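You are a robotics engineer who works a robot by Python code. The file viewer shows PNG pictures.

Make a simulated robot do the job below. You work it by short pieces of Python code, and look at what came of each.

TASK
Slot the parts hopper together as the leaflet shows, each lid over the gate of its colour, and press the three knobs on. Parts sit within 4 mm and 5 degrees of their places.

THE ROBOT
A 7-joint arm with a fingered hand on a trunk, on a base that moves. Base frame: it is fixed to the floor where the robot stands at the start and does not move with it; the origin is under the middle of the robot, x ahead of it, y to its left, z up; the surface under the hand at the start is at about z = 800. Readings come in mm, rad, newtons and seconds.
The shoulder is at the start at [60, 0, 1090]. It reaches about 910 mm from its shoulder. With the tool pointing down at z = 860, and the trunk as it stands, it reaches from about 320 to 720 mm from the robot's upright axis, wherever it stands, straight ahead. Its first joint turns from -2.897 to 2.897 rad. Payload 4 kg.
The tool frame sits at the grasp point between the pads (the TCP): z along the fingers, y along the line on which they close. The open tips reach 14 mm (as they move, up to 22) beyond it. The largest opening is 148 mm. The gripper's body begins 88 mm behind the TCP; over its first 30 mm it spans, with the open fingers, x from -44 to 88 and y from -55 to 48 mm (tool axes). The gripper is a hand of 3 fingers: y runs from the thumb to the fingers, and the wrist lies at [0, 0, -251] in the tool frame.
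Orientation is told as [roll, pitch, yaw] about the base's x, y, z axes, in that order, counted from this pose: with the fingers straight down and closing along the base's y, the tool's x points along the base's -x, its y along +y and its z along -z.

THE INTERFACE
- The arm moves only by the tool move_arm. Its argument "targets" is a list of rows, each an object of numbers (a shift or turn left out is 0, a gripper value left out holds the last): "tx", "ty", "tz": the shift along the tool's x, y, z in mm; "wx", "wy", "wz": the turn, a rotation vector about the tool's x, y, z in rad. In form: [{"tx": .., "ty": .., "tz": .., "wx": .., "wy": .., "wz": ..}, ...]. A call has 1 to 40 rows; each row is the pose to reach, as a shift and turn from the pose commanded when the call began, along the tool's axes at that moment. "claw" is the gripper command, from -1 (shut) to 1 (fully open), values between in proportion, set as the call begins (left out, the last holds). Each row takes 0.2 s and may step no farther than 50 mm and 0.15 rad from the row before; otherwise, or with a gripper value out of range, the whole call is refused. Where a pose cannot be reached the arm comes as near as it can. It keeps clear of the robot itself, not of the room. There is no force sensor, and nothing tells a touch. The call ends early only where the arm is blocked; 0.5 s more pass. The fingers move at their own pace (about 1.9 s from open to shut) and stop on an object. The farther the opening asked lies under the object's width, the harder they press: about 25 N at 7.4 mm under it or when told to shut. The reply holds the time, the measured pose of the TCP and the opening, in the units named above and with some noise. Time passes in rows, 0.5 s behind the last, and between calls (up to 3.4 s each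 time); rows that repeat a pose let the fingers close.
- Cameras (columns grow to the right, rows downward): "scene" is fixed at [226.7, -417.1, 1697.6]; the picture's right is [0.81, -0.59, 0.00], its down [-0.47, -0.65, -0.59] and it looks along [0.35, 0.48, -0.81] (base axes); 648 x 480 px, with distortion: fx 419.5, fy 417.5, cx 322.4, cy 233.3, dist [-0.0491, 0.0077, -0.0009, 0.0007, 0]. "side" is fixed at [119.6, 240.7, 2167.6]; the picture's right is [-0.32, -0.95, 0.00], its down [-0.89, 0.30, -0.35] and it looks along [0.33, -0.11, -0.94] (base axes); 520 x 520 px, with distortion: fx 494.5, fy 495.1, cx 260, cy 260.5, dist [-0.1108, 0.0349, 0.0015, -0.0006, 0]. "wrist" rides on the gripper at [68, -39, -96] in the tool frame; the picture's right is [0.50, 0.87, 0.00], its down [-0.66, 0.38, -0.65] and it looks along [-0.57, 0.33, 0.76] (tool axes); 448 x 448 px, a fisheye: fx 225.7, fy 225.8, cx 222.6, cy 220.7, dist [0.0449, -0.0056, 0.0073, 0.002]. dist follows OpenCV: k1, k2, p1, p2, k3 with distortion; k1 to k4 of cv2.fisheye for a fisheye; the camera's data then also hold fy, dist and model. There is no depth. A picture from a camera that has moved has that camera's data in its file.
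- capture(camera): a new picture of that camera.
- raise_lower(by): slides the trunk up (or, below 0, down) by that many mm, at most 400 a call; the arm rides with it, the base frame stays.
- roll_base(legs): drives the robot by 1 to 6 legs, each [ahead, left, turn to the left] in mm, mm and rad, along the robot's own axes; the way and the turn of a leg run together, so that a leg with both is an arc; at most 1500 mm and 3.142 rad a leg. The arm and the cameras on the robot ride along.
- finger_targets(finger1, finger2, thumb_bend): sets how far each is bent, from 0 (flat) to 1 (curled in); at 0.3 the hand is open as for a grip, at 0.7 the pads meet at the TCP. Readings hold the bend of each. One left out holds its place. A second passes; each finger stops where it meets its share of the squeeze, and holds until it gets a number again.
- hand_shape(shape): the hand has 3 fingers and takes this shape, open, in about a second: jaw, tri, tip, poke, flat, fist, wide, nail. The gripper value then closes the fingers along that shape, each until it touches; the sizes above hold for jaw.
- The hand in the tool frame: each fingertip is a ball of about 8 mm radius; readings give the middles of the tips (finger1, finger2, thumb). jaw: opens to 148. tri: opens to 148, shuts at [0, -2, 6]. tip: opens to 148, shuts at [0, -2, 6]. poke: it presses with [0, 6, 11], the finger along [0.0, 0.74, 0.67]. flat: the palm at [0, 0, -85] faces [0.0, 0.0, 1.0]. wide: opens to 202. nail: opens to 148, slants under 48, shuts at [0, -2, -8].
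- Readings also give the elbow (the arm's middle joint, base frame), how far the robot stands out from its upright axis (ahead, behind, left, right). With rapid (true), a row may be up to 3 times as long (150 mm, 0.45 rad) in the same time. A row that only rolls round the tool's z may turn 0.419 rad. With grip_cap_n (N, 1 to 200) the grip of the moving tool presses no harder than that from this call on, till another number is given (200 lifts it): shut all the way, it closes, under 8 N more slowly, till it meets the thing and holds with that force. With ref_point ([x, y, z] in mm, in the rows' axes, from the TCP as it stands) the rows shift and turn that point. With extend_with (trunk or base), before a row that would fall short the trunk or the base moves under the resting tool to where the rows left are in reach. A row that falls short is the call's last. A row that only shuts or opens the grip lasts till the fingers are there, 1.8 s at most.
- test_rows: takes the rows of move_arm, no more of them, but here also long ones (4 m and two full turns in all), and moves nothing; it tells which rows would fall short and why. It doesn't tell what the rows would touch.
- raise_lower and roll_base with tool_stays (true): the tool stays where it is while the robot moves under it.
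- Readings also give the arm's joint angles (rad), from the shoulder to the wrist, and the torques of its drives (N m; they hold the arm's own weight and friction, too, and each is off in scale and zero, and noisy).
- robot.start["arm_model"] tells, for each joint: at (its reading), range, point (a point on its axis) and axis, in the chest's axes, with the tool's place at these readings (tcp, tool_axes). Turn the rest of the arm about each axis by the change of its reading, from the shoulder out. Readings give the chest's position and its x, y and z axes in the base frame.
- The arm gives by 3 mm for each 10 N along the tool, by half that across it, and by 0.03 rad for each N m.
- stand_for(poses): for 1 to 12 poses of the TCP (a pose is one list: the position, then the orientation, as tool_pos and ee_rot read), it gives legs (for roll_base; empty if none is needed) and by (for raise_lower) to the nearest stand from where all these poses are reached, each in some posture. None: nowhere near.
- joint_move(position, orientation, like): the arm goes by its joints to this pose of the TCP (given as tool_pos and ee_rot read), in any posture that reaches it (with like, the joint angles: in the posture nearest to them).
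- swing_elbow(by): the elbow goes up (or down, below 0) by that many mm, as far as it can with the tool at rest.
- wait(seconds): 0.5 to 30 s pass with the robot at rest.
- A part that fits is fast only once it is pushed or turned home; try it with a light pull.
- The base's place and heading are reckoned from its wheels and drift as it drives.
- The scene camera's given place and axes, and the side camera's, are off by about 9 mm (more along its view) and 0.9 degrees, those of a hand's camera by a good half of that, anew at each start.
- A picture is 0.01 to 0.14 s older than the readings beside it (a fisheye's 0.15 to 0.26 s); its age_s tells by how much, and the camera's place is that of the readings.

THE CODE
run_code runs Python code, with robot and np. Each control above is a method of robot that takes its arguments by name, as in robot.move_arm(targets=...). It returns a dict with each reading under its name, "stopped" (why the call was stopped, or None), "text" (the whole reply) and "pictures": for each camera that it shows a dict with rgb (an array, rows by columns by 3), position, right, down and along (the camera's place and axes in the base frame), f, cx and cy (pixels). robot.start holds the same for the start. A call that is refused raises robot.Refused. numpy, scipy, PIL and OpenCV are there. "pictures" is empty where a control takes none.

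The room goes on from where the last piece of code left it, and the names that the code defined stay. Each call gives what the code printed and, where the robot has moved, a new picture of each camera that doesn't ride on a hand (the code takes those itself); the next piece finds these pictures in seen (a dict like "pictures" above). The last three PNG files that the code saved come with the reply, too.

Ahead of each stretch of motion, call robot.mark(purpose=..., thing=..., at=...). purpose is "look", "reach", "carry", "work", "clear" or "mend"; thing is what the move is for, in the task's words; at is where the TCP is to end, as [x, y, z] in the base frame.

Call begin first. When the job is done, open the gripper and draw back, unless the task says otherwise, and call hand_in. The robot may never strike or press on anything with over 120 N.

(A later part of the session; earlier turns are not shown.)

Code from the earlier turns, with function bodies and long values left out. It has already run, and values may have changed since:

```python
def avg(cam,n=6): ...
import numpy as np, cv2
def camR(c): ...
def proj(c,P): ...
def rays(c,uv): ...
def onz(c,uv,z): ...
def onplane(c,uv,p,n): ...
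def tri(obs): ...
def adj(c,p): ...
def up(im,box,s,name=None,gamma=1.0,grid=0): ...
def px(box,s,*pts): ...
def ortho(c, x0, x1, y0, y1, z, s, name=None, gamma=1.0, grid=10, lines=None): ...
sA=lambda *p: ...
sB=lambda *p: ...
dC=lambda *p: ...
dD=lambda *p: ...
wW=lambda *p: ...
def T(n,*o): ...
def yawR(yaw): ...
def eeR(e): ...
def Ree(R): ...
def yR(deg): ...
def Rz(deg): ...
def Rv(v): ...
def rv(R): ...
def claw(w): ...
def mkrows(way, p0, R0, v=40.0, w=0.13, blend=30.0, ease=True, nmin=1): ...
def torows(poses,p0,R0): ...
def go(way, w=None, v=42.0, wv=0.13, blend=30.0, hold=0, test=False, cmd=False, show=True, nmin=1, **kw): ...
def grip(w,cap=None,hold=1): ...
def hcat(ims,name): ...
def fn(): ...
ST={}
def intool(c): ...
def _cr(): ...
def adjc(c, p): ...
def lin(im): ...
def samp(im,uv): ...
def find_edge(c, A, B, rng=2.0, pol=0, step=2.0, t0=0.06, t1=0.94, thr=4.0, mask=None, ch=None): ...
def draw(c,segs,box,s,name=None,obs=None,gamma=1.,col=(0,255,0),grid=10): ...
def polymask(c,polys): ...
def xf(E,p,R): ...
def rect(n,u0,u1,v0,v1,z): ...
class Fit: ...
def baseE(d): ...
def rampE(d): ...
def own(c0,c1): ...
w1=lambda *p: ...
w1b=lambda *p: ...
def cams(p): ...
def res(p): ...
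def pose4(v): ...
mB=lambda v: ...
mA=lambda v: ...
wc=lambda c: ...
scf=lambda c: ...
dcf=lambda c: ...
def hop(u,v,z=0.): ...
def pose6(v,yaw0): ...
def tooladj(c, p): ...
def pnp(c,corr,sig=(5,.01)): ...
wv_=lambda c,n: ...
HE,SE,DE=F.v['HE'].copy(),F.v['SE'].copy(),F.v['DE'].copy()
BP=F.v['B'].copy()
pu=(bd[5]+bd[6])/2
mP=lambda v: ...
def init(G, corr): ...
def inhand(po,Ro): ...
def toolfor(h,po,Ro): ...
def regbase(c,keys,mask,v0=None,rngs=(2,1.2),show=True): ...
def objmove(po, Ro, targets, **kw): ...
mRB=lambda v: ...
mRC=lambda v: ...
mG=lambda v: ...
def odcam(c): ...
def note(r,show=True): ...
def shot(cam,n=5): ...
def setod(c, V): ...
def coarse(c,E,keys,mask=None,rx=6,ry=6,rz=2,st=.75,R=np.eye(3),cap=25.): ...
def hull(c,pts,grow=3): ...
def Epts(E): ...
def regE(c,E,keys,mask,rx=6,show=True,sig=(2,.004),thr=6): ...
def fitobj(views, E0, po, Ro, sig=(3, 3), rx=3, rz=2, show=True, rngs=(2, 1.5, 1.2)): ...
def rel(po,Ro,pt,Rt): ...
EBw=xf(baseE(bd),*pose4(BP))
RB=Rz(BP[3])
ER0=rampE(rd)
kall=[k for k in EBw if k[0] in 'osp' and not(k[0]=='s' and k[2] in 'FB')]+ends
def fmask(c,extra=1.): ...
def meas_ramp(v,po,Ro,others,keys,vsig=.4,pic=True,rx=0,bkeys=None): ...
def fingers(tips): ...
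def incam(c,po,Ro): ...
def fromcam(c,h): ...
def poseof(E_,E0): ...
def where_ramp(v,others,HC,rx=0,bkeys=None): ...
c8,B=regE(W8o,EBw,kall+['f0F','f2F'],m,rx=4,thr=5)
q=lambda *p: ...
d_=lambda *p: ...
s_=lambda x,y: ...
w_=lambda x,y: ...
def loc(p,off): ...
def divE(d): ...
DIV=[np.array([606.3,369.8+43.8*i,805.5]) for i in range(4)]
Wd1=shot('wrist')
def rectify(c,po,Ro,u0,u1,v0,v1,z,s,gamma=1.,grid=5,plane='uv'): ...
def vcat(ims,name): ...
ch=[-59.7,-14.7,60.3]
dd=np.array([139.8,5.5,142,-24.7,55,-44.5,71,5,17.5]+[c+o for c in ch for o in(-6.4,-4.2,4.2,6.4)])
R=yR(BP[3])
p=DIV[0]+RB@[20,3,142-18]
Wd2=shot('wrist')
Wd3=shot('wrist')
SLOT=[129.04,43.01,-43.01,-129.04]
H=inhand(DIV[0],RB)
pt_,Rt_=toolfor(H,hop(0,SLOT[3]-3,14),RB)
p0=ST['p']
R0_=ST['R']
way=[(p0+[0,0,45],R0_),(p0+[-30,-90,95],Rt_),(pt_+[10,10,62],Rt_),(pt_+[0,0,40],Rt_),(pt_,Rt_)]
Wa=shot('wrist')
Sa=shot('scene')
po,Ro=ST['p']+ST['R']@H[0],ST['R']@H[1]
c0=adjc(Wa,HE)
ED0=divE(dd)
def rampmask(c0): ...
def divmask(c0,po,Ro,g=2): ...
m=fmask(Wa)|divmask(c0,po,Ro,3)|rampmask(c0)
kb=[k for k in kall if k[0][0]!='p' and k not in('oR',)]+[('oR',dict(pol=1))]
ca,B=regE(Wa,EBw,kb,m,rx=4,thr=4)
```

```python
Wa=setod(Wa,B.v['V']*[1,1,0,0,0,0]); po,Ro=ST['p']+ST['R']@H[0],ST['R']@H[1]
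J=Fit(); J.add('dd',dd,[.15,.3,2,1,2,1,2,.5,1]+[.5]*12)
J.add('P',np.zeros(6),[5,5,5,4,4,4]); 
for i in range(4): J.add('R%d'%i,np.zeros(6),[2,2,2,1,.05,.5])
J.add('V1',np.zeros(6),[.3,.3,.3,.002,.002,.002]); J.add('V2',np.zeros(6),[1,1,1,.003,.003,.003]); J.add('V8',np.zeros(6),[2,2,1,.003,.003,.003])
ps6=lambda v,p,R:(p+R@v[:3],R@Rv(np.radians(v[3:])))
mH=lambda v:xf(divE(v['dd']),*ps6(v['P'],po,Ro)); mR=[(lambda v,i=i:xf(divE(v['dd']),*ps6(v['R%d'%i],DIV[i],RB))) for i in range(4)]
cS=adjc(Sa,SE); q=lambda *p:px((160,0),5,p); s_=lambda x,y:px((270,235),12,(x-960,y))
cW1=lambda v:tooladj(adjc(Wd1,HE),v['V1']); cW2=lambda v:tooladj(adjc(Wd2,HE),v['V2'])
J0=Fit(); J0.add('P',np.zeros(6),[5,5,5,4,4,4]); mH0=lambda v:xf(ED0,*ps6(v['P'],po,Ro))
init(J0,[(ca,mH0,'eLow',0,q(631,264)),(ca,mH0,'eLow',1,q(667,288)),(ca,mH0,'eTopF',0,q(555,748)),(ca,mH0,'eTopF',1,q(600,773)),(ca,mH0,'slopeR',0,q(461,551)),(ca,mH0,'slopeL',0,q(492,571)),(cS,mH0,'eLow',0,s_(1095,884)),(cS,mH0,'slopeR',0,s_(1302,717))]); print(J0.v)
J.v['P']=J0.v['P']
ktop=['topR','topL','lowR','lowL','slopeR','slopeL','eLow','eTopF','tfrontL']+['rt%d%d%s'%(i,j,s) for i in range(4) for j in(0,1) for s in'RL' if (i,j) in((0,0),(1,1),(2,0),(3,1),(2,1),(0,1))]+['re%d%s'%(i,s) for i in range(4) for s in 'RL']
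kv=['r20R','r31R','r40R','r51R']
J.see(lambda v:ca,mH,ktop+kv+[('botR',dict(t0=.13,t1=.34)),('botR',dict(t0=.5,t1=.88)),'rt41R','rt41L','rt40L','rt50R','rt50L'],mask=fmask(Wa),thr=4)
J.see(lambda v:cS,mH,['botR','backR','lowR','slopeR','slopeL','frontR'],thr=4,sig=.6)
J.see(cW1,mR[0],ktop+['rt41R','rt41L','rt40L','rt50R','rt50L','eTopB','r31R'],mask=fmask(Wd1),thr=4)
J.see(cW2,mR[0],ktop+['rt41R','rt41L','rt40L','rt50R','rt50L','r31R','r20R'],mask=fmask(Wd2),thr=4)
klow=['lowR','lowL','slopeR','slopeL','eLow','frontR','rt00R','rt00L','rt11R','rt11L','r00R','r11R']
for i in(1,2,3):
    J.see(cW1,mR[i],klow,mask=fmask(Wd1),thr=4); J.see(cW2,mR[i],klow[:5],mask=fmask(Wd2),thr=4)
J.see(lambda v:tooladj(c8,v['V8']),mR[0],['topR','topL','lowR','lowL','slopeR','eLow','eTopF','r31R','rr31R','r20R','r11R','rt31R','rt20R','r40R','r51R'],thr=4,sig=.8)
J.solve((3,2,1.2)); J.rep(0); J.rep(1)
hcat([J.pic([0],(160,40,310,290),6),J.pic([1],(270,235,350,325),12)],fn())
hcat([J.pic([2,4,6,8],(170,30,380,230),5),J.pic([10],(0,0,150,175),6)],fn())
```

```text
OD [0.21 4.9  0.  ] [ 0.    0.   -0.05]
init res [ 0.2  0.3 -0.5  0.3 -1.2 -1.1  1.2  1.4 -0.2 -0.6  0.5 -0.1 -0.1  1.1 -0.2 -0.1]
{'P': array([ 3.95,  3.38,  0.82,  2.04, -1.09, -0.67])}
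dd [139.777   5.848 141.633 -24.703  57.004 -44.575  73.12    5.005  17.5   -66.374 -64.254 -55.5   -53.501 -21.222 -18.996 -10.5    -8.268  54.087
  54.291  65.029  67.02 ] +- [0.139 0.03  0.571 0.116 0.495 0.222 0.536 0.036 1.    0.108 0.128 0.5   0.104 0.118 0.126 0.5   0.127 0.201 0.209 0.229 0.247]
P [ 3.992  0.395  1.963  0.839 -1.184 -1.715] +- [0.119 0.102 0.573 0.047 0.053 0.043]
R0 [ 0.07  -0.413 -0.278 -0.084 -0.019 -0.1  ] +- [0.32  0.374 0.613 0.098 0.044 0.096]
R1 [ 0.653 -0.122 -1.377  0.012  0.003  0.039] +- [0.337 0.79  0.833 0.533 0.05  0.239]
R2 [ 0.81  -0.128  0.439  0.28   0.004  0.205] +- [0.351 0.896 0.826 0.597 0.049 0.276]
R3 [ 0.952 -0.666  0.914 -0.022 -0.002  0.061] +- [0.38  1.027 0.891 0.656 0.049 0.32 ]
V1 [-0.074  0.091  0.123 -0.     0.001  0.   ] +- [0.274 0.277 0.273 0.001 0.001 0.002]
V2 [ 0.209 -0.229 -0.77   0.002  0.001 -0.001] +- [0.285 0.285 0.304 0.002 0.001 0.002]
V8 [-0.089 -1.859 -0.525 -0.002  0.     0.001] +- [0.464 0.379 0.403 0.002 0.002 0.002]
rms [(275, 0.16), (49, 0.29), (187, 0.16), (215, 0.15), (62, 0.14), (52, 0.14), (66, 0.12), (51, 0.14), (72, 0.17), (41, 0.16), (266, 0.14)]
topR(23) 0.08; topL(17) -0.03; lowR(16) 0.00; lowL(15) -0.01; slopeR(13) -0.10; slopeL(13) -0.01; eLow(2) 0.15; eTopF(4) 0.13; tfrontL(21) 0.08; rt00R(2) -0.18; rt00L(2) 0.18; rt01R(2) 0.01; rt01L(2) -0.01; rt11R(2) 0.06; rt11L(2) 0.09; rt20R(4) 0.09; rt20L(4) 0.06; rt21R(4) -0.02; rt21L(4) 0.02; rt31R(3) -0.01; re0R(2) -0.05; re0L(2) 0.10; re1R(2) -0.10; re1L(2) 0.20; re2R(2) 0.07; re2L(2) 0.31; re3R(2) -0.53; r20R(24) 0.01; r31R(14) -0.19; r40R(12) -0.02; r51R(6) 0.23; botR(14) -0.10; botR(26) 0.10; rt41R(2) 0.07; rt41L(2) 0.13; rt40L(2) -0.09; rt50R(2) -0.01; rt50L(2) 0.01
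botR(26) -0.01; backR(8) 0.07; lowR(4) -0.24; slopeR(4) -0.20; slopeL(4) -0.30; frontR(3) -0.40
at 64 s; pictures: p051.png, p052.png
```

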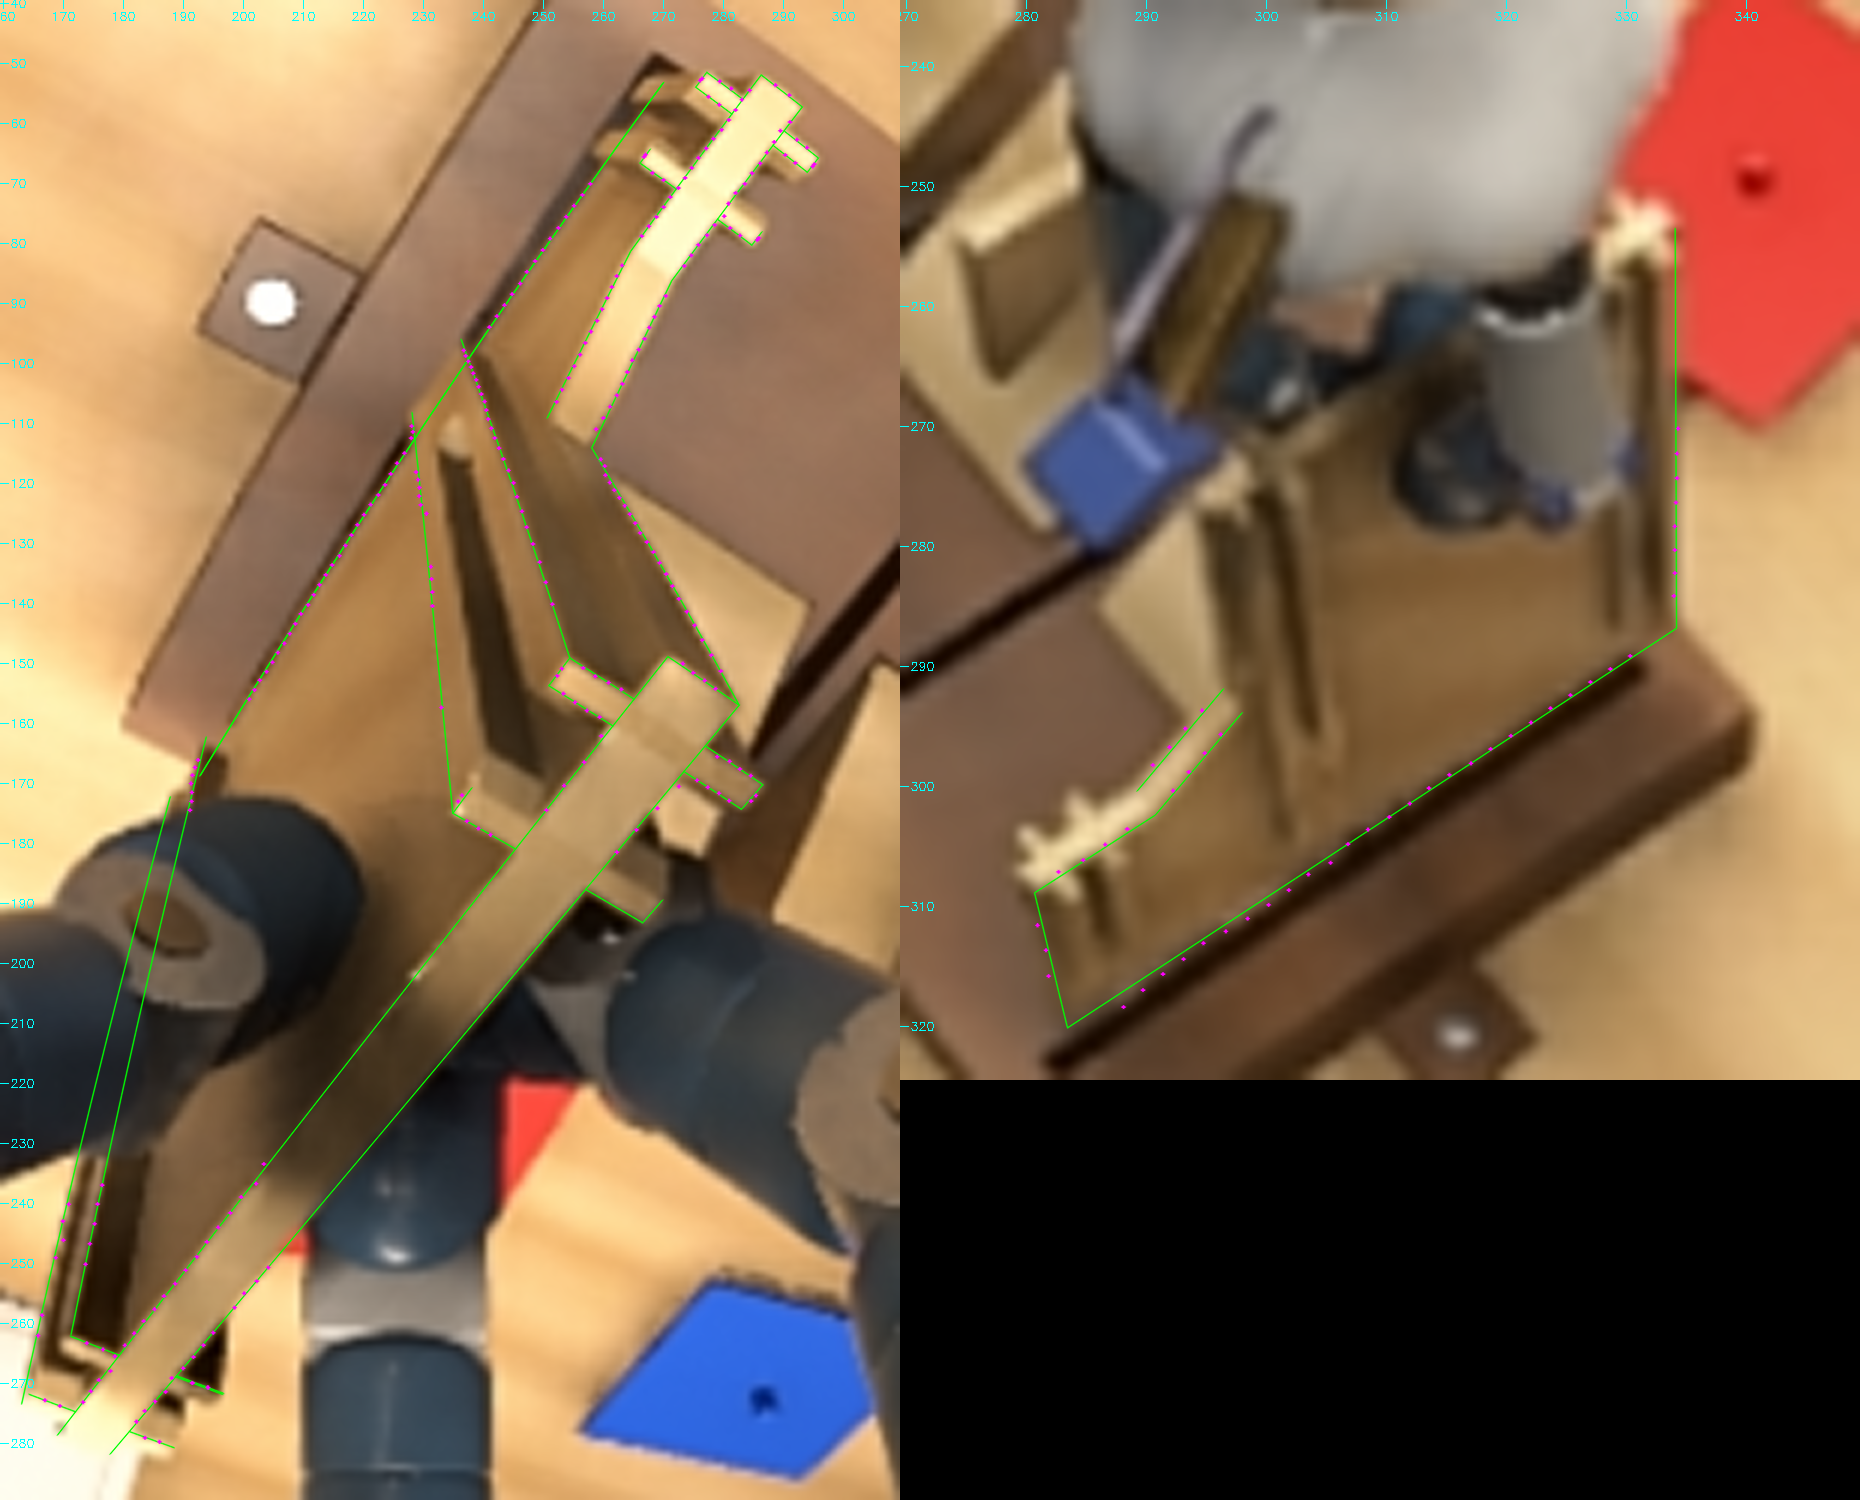

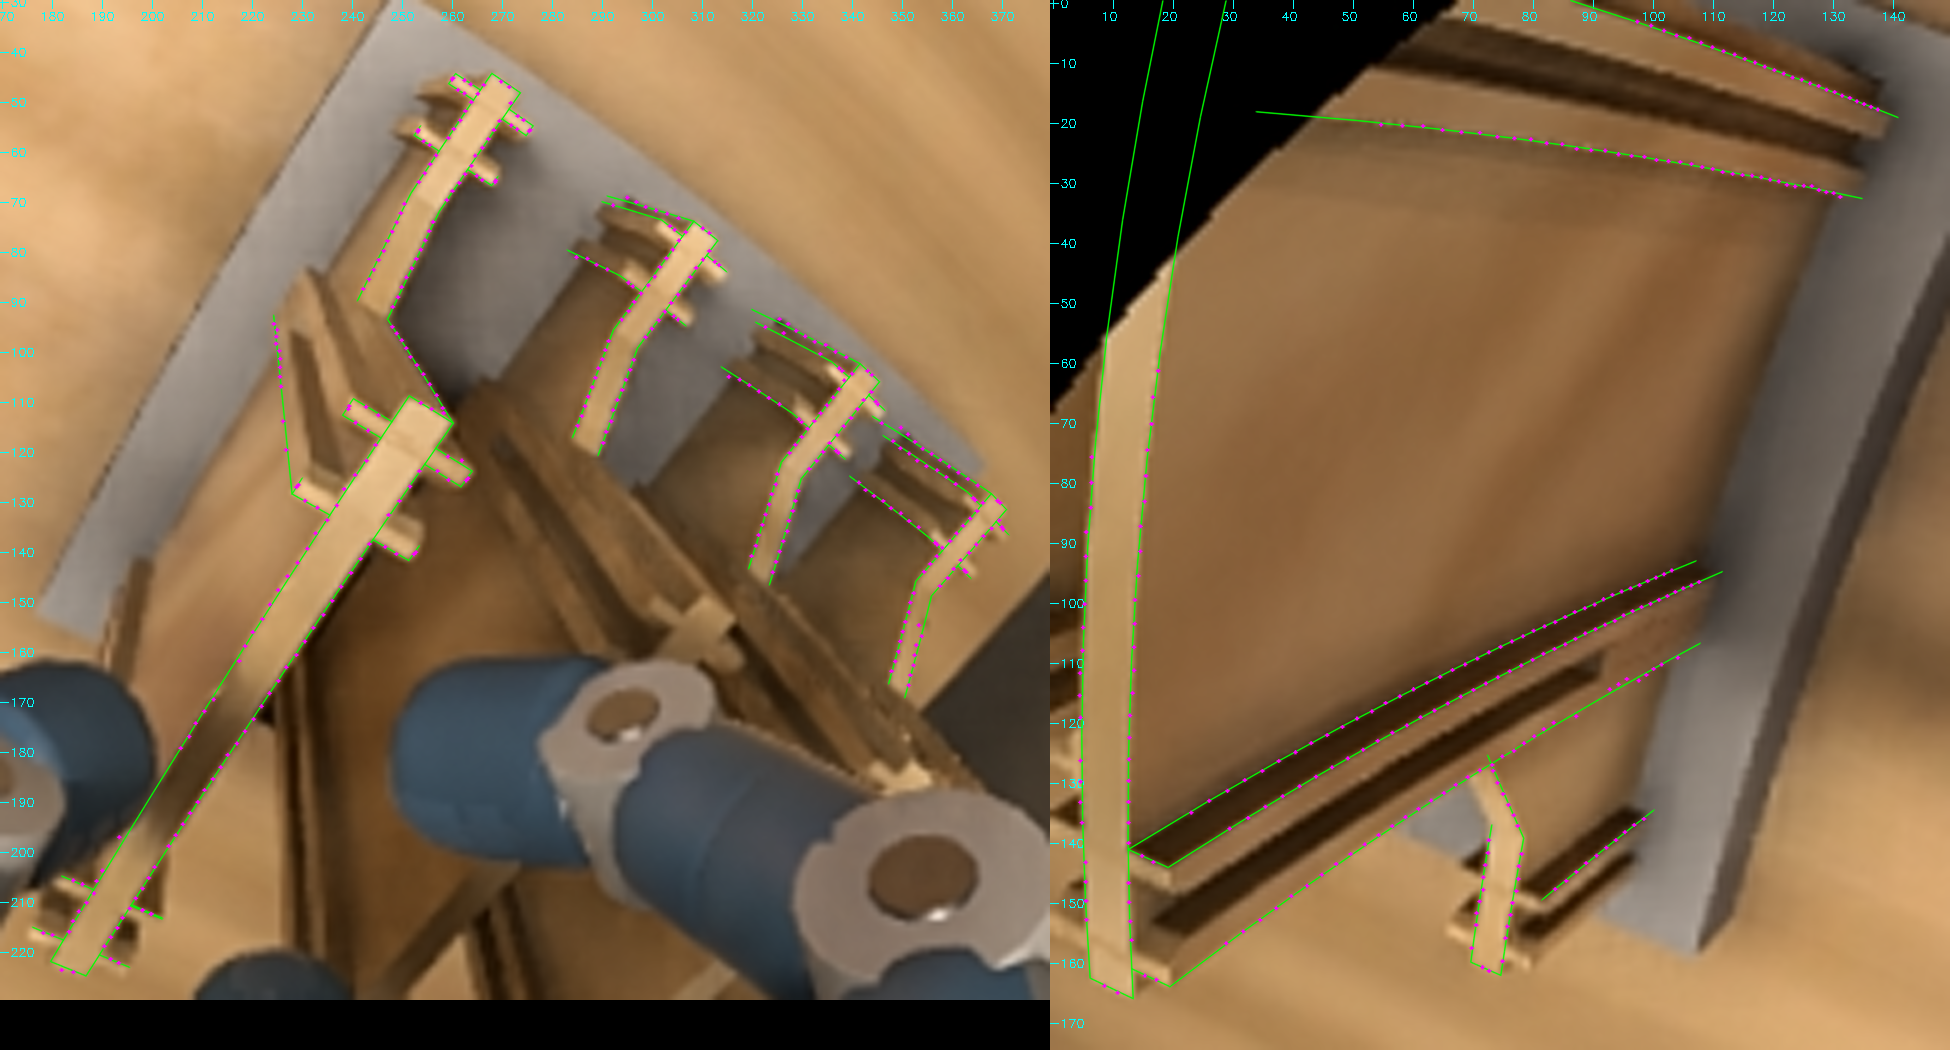

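```python
dd=J.v['dd'].copy(); dd[9+9]=56.3; dd[9+10]=64.7; dd[9+11]=66.9; dd[8]=20; ED0=divE(dd)
for i in range(1,4): DIV[i]=DIV[i]+RB@J.v['R%d'%i][:3]*[1,1,0]
po,Ro=ps6(J.v['P'],po,Ro); HC=incam(ca,po,Ro)
def divrep(po,Ro,v):
    f=RB.T@(po+Ro@[-dd[0]/2,0,0]-hop(-dd[0]/2,v)); b=RB.T@(po+Ro@[dd[0]/2,0,0]-hop(dd[0]/2,v)); t=RB.T@(po+Ro@[20,0,dd[2]]-hop(20,v,dd[2]))
    print('   front',f,'back',b,'top',t,'deg',np.degrees(RB.T@rv(Ro@RB.T)))
def divtarget(v,zf,pitch=-1.2,du=0.,dv=0.):
    R=RB@Rv([0,np.radians(pitch),0]); return hop(-dd[0]/2+du,v+dv,zf)-R@[-dd[0]/2,0,0],R
kdiv=ktop+kv+[('botR',dict(t0=.13,t1=.34)),('botR',dict(t0=.5,t1=.88)),'rt41R','rt41L','rt40L','rt50R','rt50L']
kdiv_top=ktop+kv+['rt41R','rt41L','rt40L','rt50R','rt50L']
placed=[]
def where_div(v,HC,refit=None,rx=3,pic=True):
    Wa=shot('wrist'); c0=adjc(Wa,HE)
    m=fmask(Wa)|divmask(c0,*fromcam(c0,HC),3)|rampmask(c0)
    for s in placed: m|=divmask(c0,hop(0,s,-17.5),RB,2)
    ks=[k for k in kb if not any((k if isinstance(k,str) else k[0]).startswith('s%d'%SLOT.index(s)) for s in placed+[v])]
    ca,B=regE(Wa,EBw,ks,m,rx=rx,thr=4); po,Ro=fromcam(ca,HC); divrep(po,Ro,v)
    if refit:
        po,Ro,G=fitobj([(ca,refit,fmask(Wa),.4)],ED0,po,Ro,rx=0,sig=(1,.5),rngs=(2,1.2)); divrep(po,Ro,v)
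    if pic:
        i=SLOT.index(v); E=xf(ED0,po,Ro)
        hcat([draw(ca,[E[k[0] if isinstance(k,tuple) else k] for k in kdiv]+[EBw['s%d%s'%(i,e)] for e in 'FBR'],(170,30,310,200),7),up(Wa['rgbf'],(170,30,310,200),7)],fn())
    ST['ca']=ca; ST['Wa']=Wa; ST['B']=B
    return po,Ro
divrep(po,Ro,SLOT[3])
objmove(po,Ro,[divtarget(SLOT[3],6),divtarget(SLOT[3],2)],v=4,blend=2,hold=2)
po,Ro=where_div(SLOT[3],HC,refit=kdiv_top)
```

```text
front [ 4.58  1.43 15.01] back [ 4.49 -2.91 17.85] top [ 1.58 -3.26 16.79] deg [ 0.79 -1.18 -1.77]
t 65.3 p [463.84 -21.94 952.39] rpy [-0.83 -0.21  3.15] w 8.8 tips [[2.5, 4.8, 6.0], [-7.1, 4.9, 3.2], [-0.1, -10.7, 4.9]] 
  q [0.145, 0.393, -0.375, 2.173, 0.232, 0.6, -2.313] tq [-0.26, -11.79, -1.45, -5.15, -0.1, -0.01, 0.09] base [77.0, 143.1, 0.002] chest z 1149.7  
V [ 0.077 -1.357  1.667 -0.003 -0.002  0.001] +- [0.401 0.121 0.288 0.001 0.003 0.001]
rms [(227, 0.15)]
   front [0.06 0.31 1.82] back [ 0.03 -0.4   4.95] top [-3.13 -0.19  3.8 ] deg [ 0.02 -1.28 -0.29]
P [ 0.028  0.086  0.225  0.073 -0.035 -0.01 ] +- [0.083 0.085 0.097 0.045 0.039 0.041]
rms [(239, 0.16)]
   front [0.09 0.41 2.  ] back [ 0.05 -0.32  5.22] top [-3.2  -0.29  4.03] deg [ 0.1  -1.32 -0.3 ]
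at 65 s; pictures: scene, side, p053.png
```

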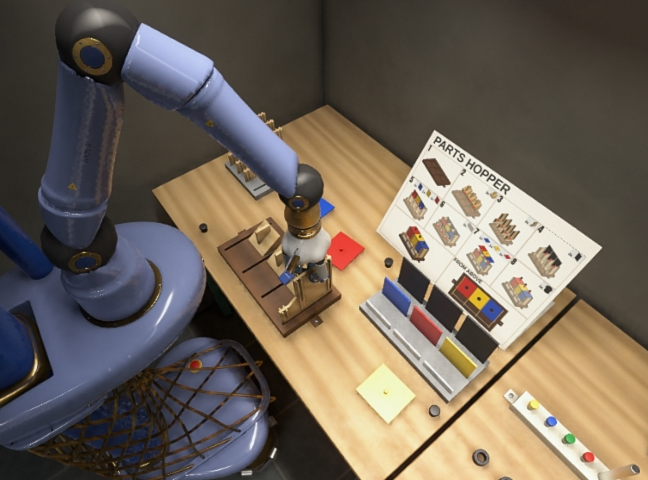

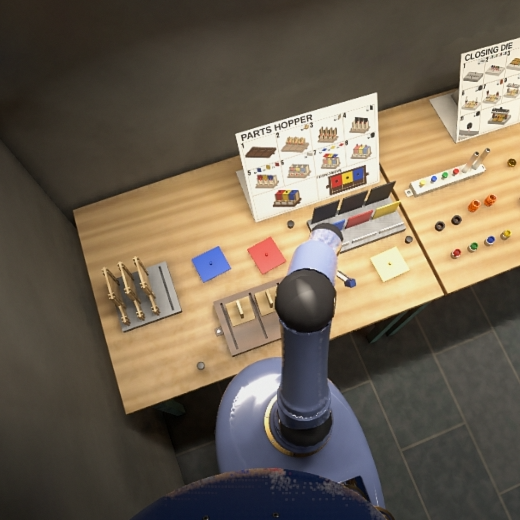

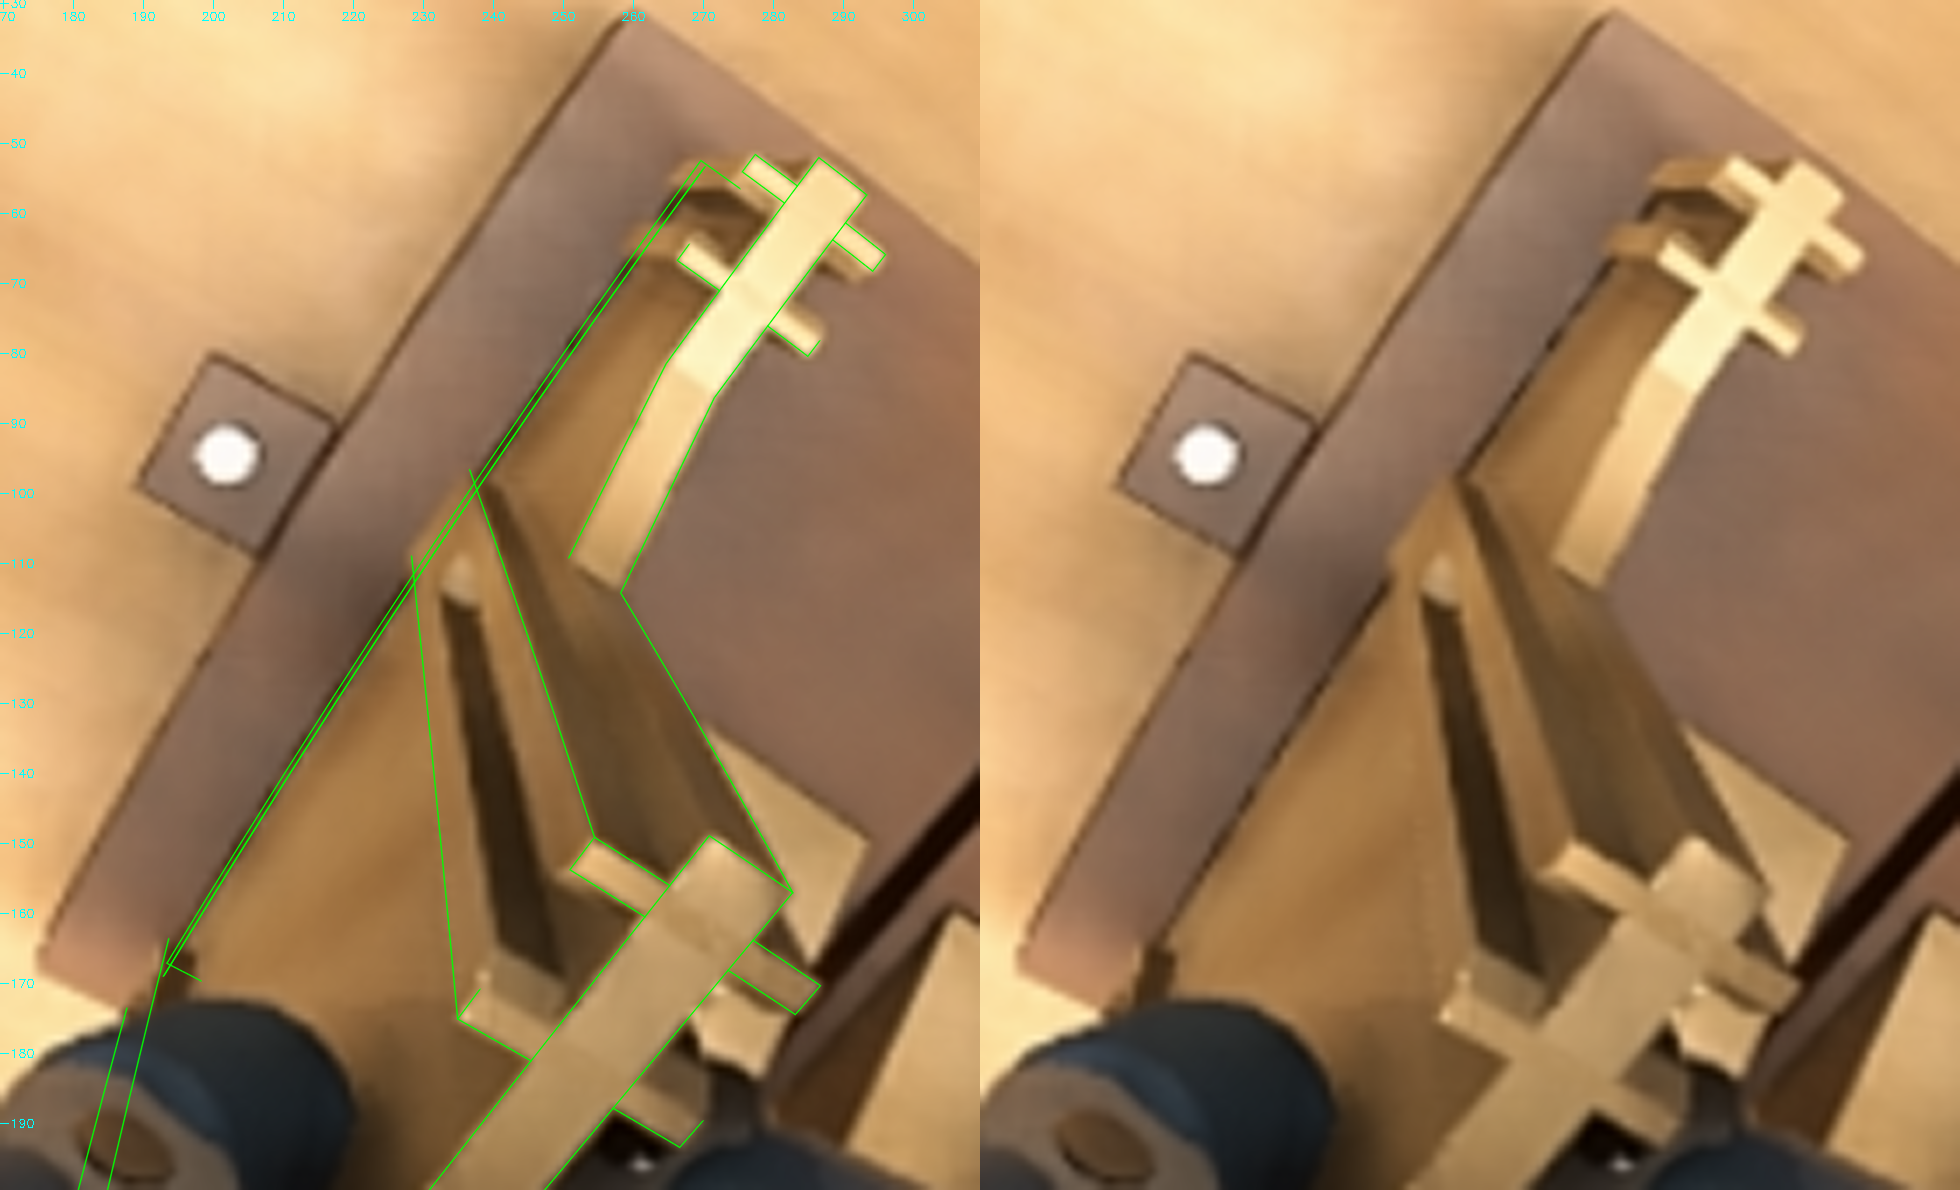

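```python
objmove(po,Ro,[divtarget(SLOT[3],1.2,-1.3),divtarget(SLOT[3],-5.5,-1.0)],v=1.8,blend=0,hold=1)
po,Ro=where_div(SLOT[3],HC,refit=kdiv_top)
```

```text
t 67.5 p [465.02 -22.45 945.01] rpy [-0.98  0.45  3.59] w 8.8 tips [[2.5, 4.8, 6.0], [-7.1, 4.9, 3.2], [-0.1, -10.7, 4.9]] 
  q [0.15, 0.419, -0.367, 2.168, 0.232, 0.59, -2.316] tq [0.55, -12.27, -1.22, -4.58, -0.02, 0.04, -0.02] base [77.0, 143.2, 0.002] chest z 1149.7  
V [-0.043 -0.517  0.757 -0.006 -0.006  0.002] +- [0.368 0.109 0.265 0.001 0.003 0.001]
rms [(234, 0.14)]
   front [ 0.27 -0.99 -5.83] back [ 0.26 -0.4  -3.71] top [-1.89  0.26 -4.48] deg [-0.35 -0.87  0.24]
P [-0.024  0.459  0.24   0.211 -0.006 -0.26 ] +- [0.083 0.084 0.094 0.045 0.039 0.04 ]
rms [(245, 0.16)]
   front [ 0.24 -0.21 -5.6 ] back [ 0.23 -0.26 -3.46] top [-1.93  0.1  -4.24] deg [-0.14 -0.88 -0.02]
at 67 s; pictures: scene, side, p054.png
```

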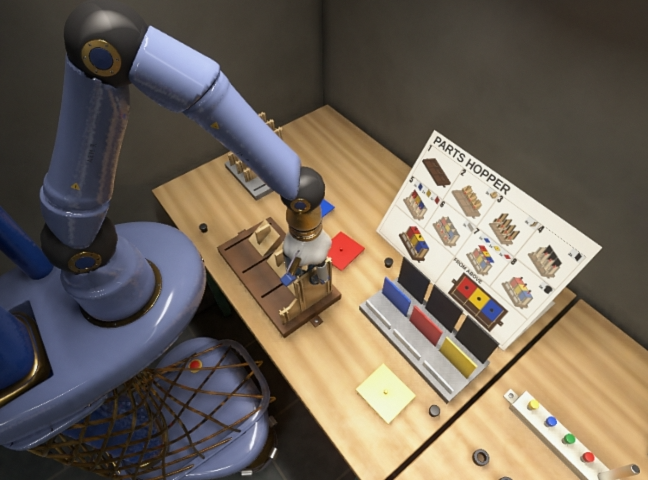

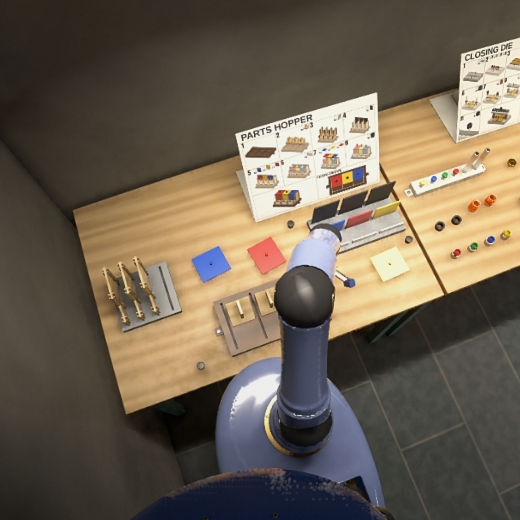

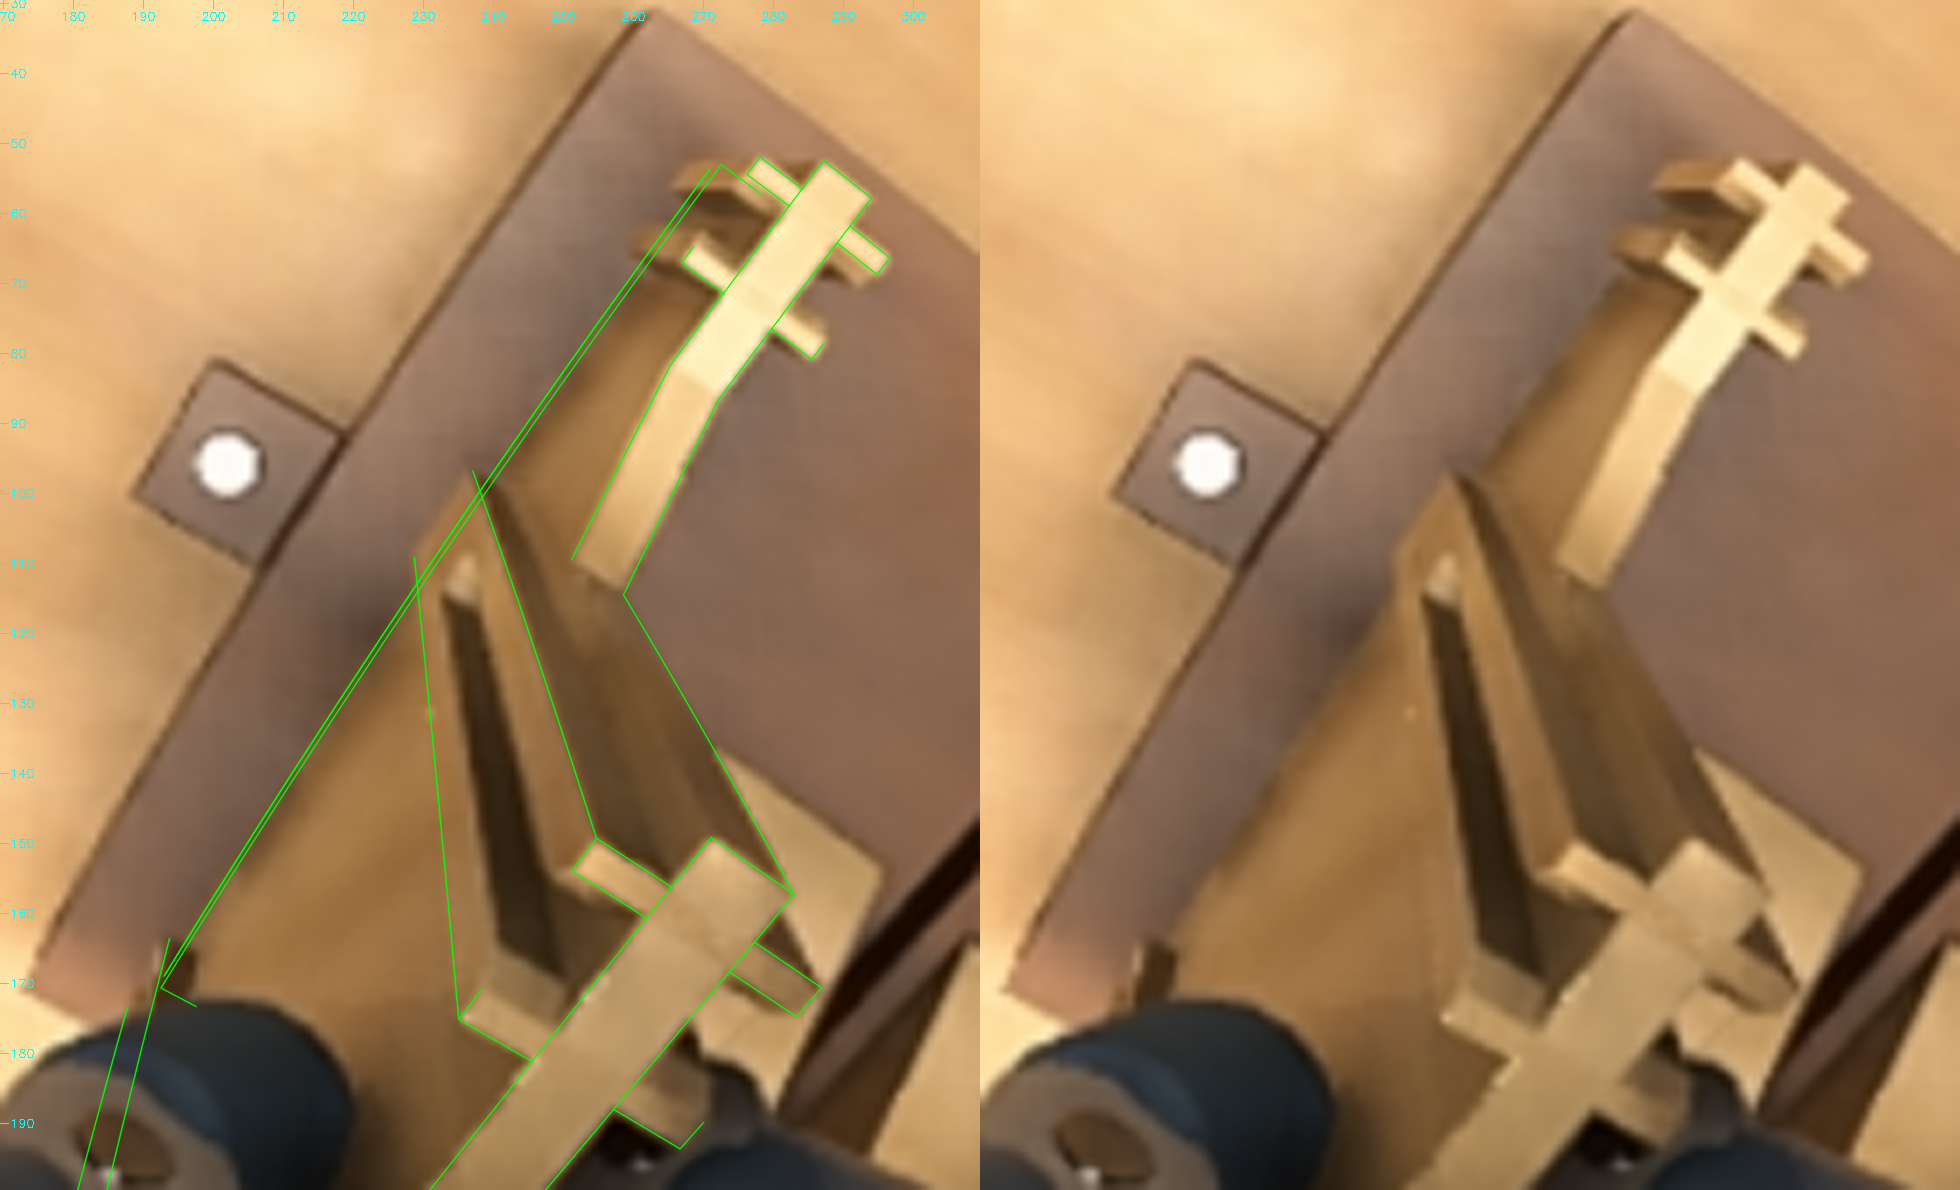

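```python
HC=incam(ST['ca'],po,Ro)
objmove(po,Ro,[divtarget(SLOT[3],-12,-.2),divtarget(SLOT[3],-20,0)],v=4,blend=2,hold=1)
po,Ro=where_div(SLOT[3],HC,refit=kdiv_top)
```

```text
t 68.9 p [466.37 -21.79 929.62] rpy [-0.9   1.18  3.59] w 8.8 tips [[2.5, 4.8, 6.0], [-7.1, 4.9, 3.2], [-0.1, -10.7, 4.9]] 
  q [0.157, 0.464, -0.351, 2.157, 0.243, 0.567, -2.316] tq [-0.11, -12.77, -1.48, -4.12, -0.01, 0.0, -0.03] base [77.0, 143.1, 0.002] chest z 1149.7  
V [-0.015 -0.588  1.379 -0.003 -0.002  0.002] +- [0.328 0.093 0.25  0.001 0.003 0.001]
rms [(227, 0.14)]
   front [ -0.48   0.94 -18.89] back [ -0.48   0.8  -19.18] top [ -0.19   0.56 -19.07] deg [ 0.12  0.12 -0.06]
P [ 0.369 -0.647 -0.008 -0.302 -0.185  0.034] +- [0.083 0.083 0.094 0.045 0.038 0.039]
rms [(243, 0.15)]
   front [ -0.11   0.25 -19.13] back [ -0.11   0.19 -18.96] top [ -0.28   0.67 -19.02] deg [-0.18 -0.07 -0.02]
at 69 s; pictures: scene, side, p055.png
```

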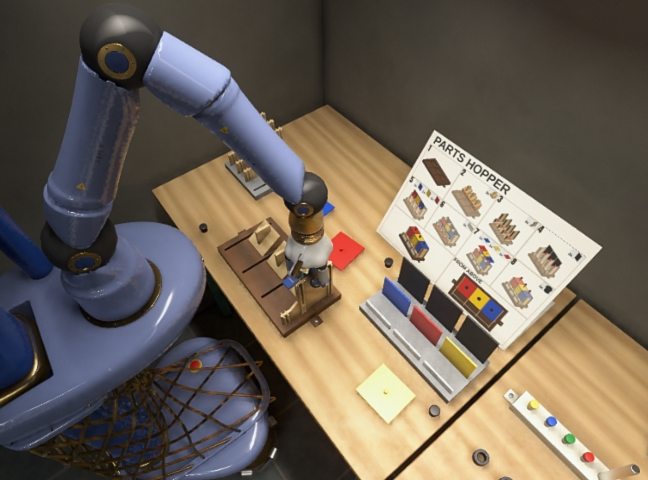

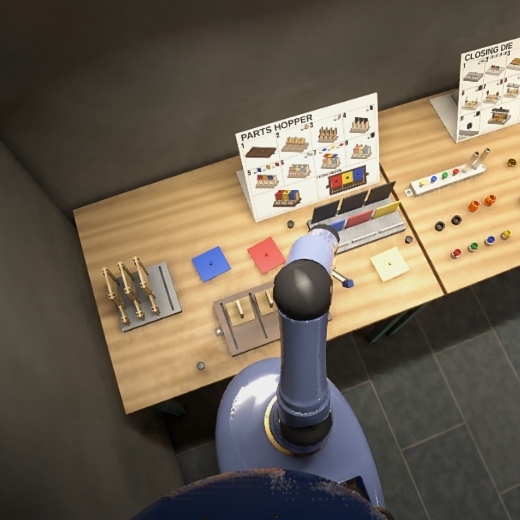

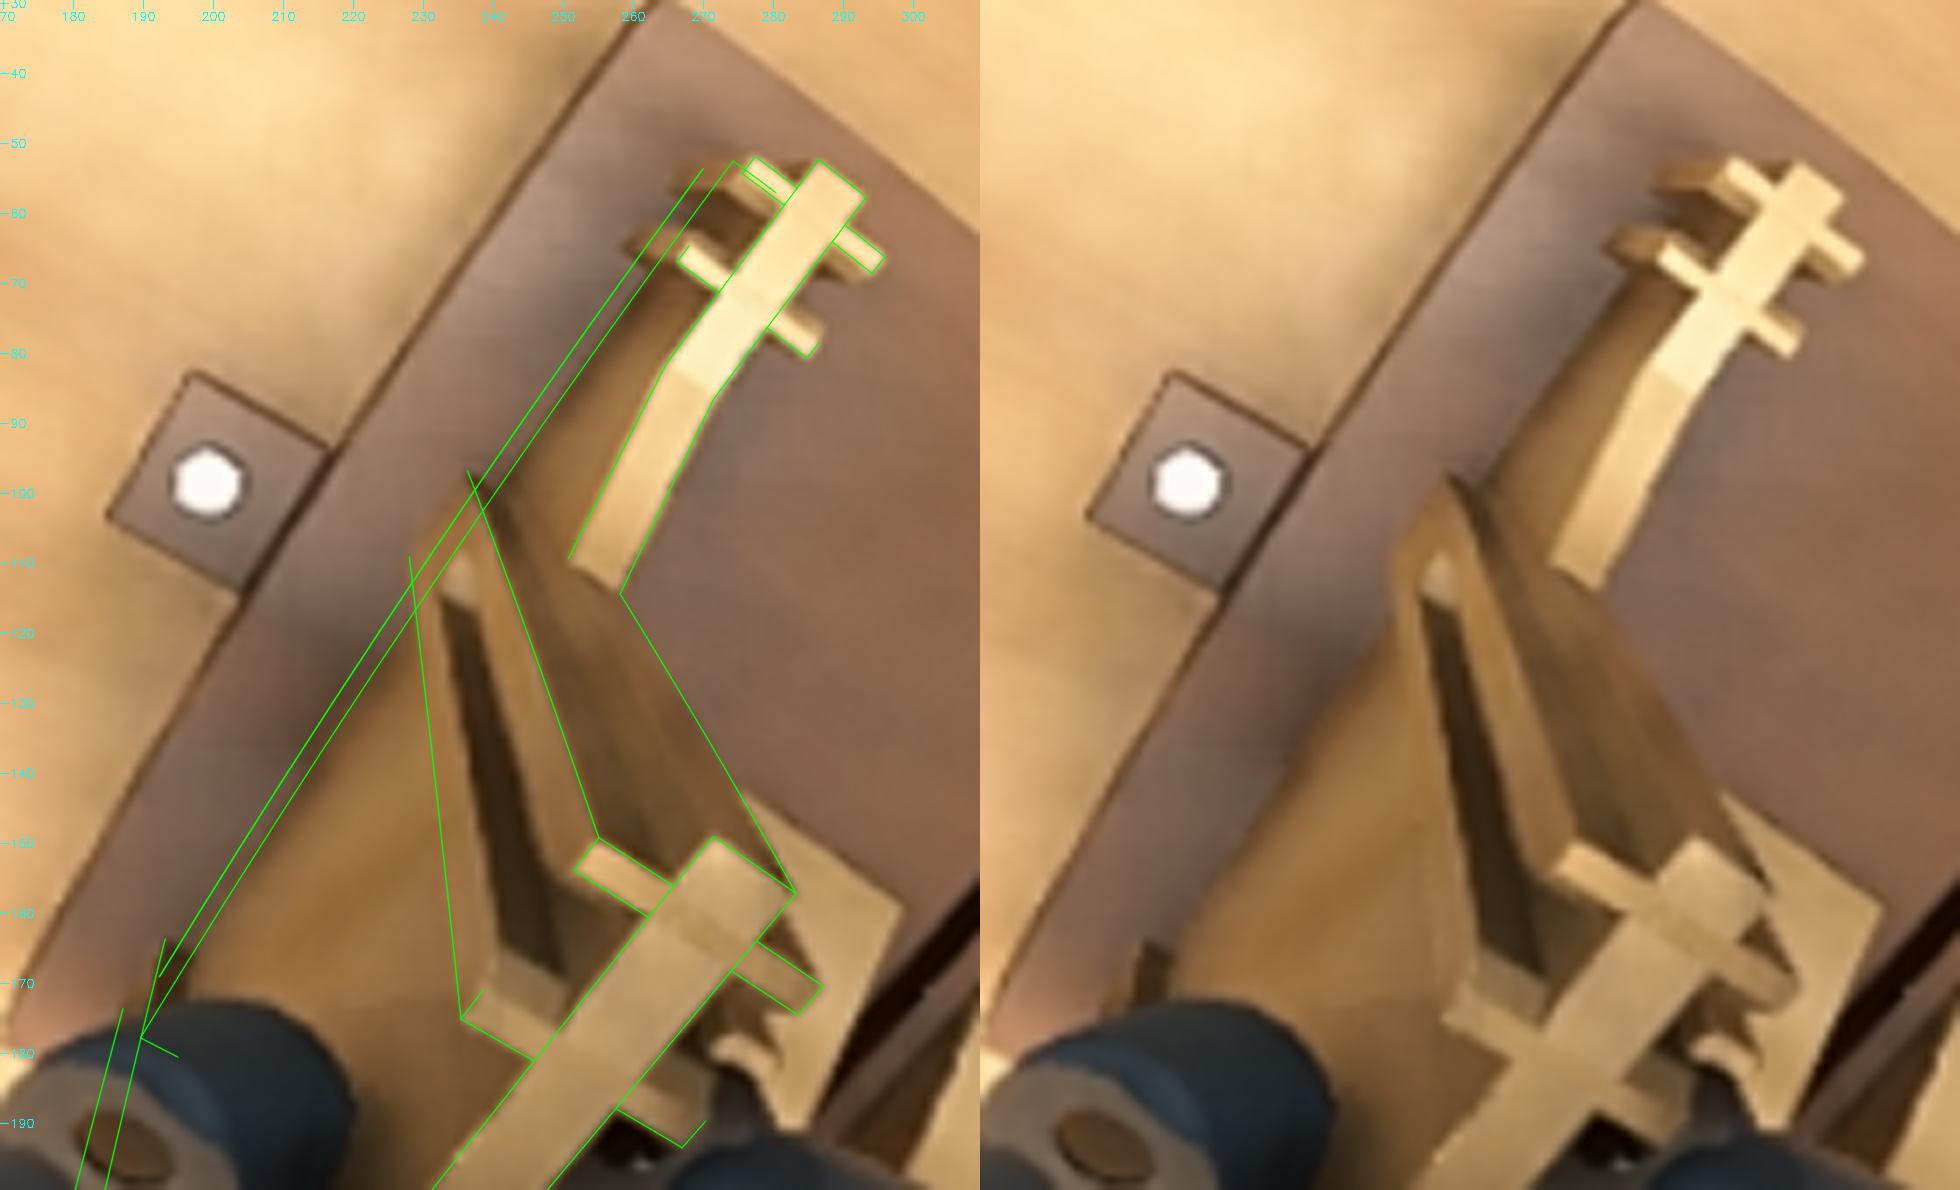

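```python
go([(ST['cp']+[0,0,-3],ST['cR'])],v=3,cmd=True,hold=1)
po,Ro=where_div(SLOT[3],HC,refit=kdiv_top,pic=False)
```

```text
t 69.4 p [466.92 -21.58 929.31] rpy [-1.07  1.01  3.68] w 8.8 tips [[2.5, 4.8, 6.0], [-7.1, 4.9, 3.2], [-0.1, -10.7, 4.9]] 
  q [0.159, 0.466, -0.349, 2.157, 0.244, 0.564, -2.318] tq [-0.03, -10.39, -1.25, -2.77, 0.01, -0.08, 0.05] base [77.0, 143.2, 0.002] chest z 1149.9  
V [-0.663 -0.916  1.155 -0.001 -0.     0.   ] +- [0.327 0.093 0.246 0.001 0.003 0.001]
rms [(226, 0.15)]
   front [ -0.35   0.78 -19.6 ] back [ -0.35   0.63 -19.62] top [ -0.33   0.46 -19.61] deg [ 0.09  0.01 -0.06]
P [ 0.42  -0.484  0.223 -0.209 -0.218  0.084] +- [0.083 0.085 0.092 0.045 0.038 0.04 ]
rms [(243, 0.16)]
   front [  0.07   0.19 -19.64] back [  0.07   0.25 -19.13] top [ -0.45   0.52 -19.31] deg [-0.12 -0.21  0.02]
at 69 s; pictures: scene, side
```

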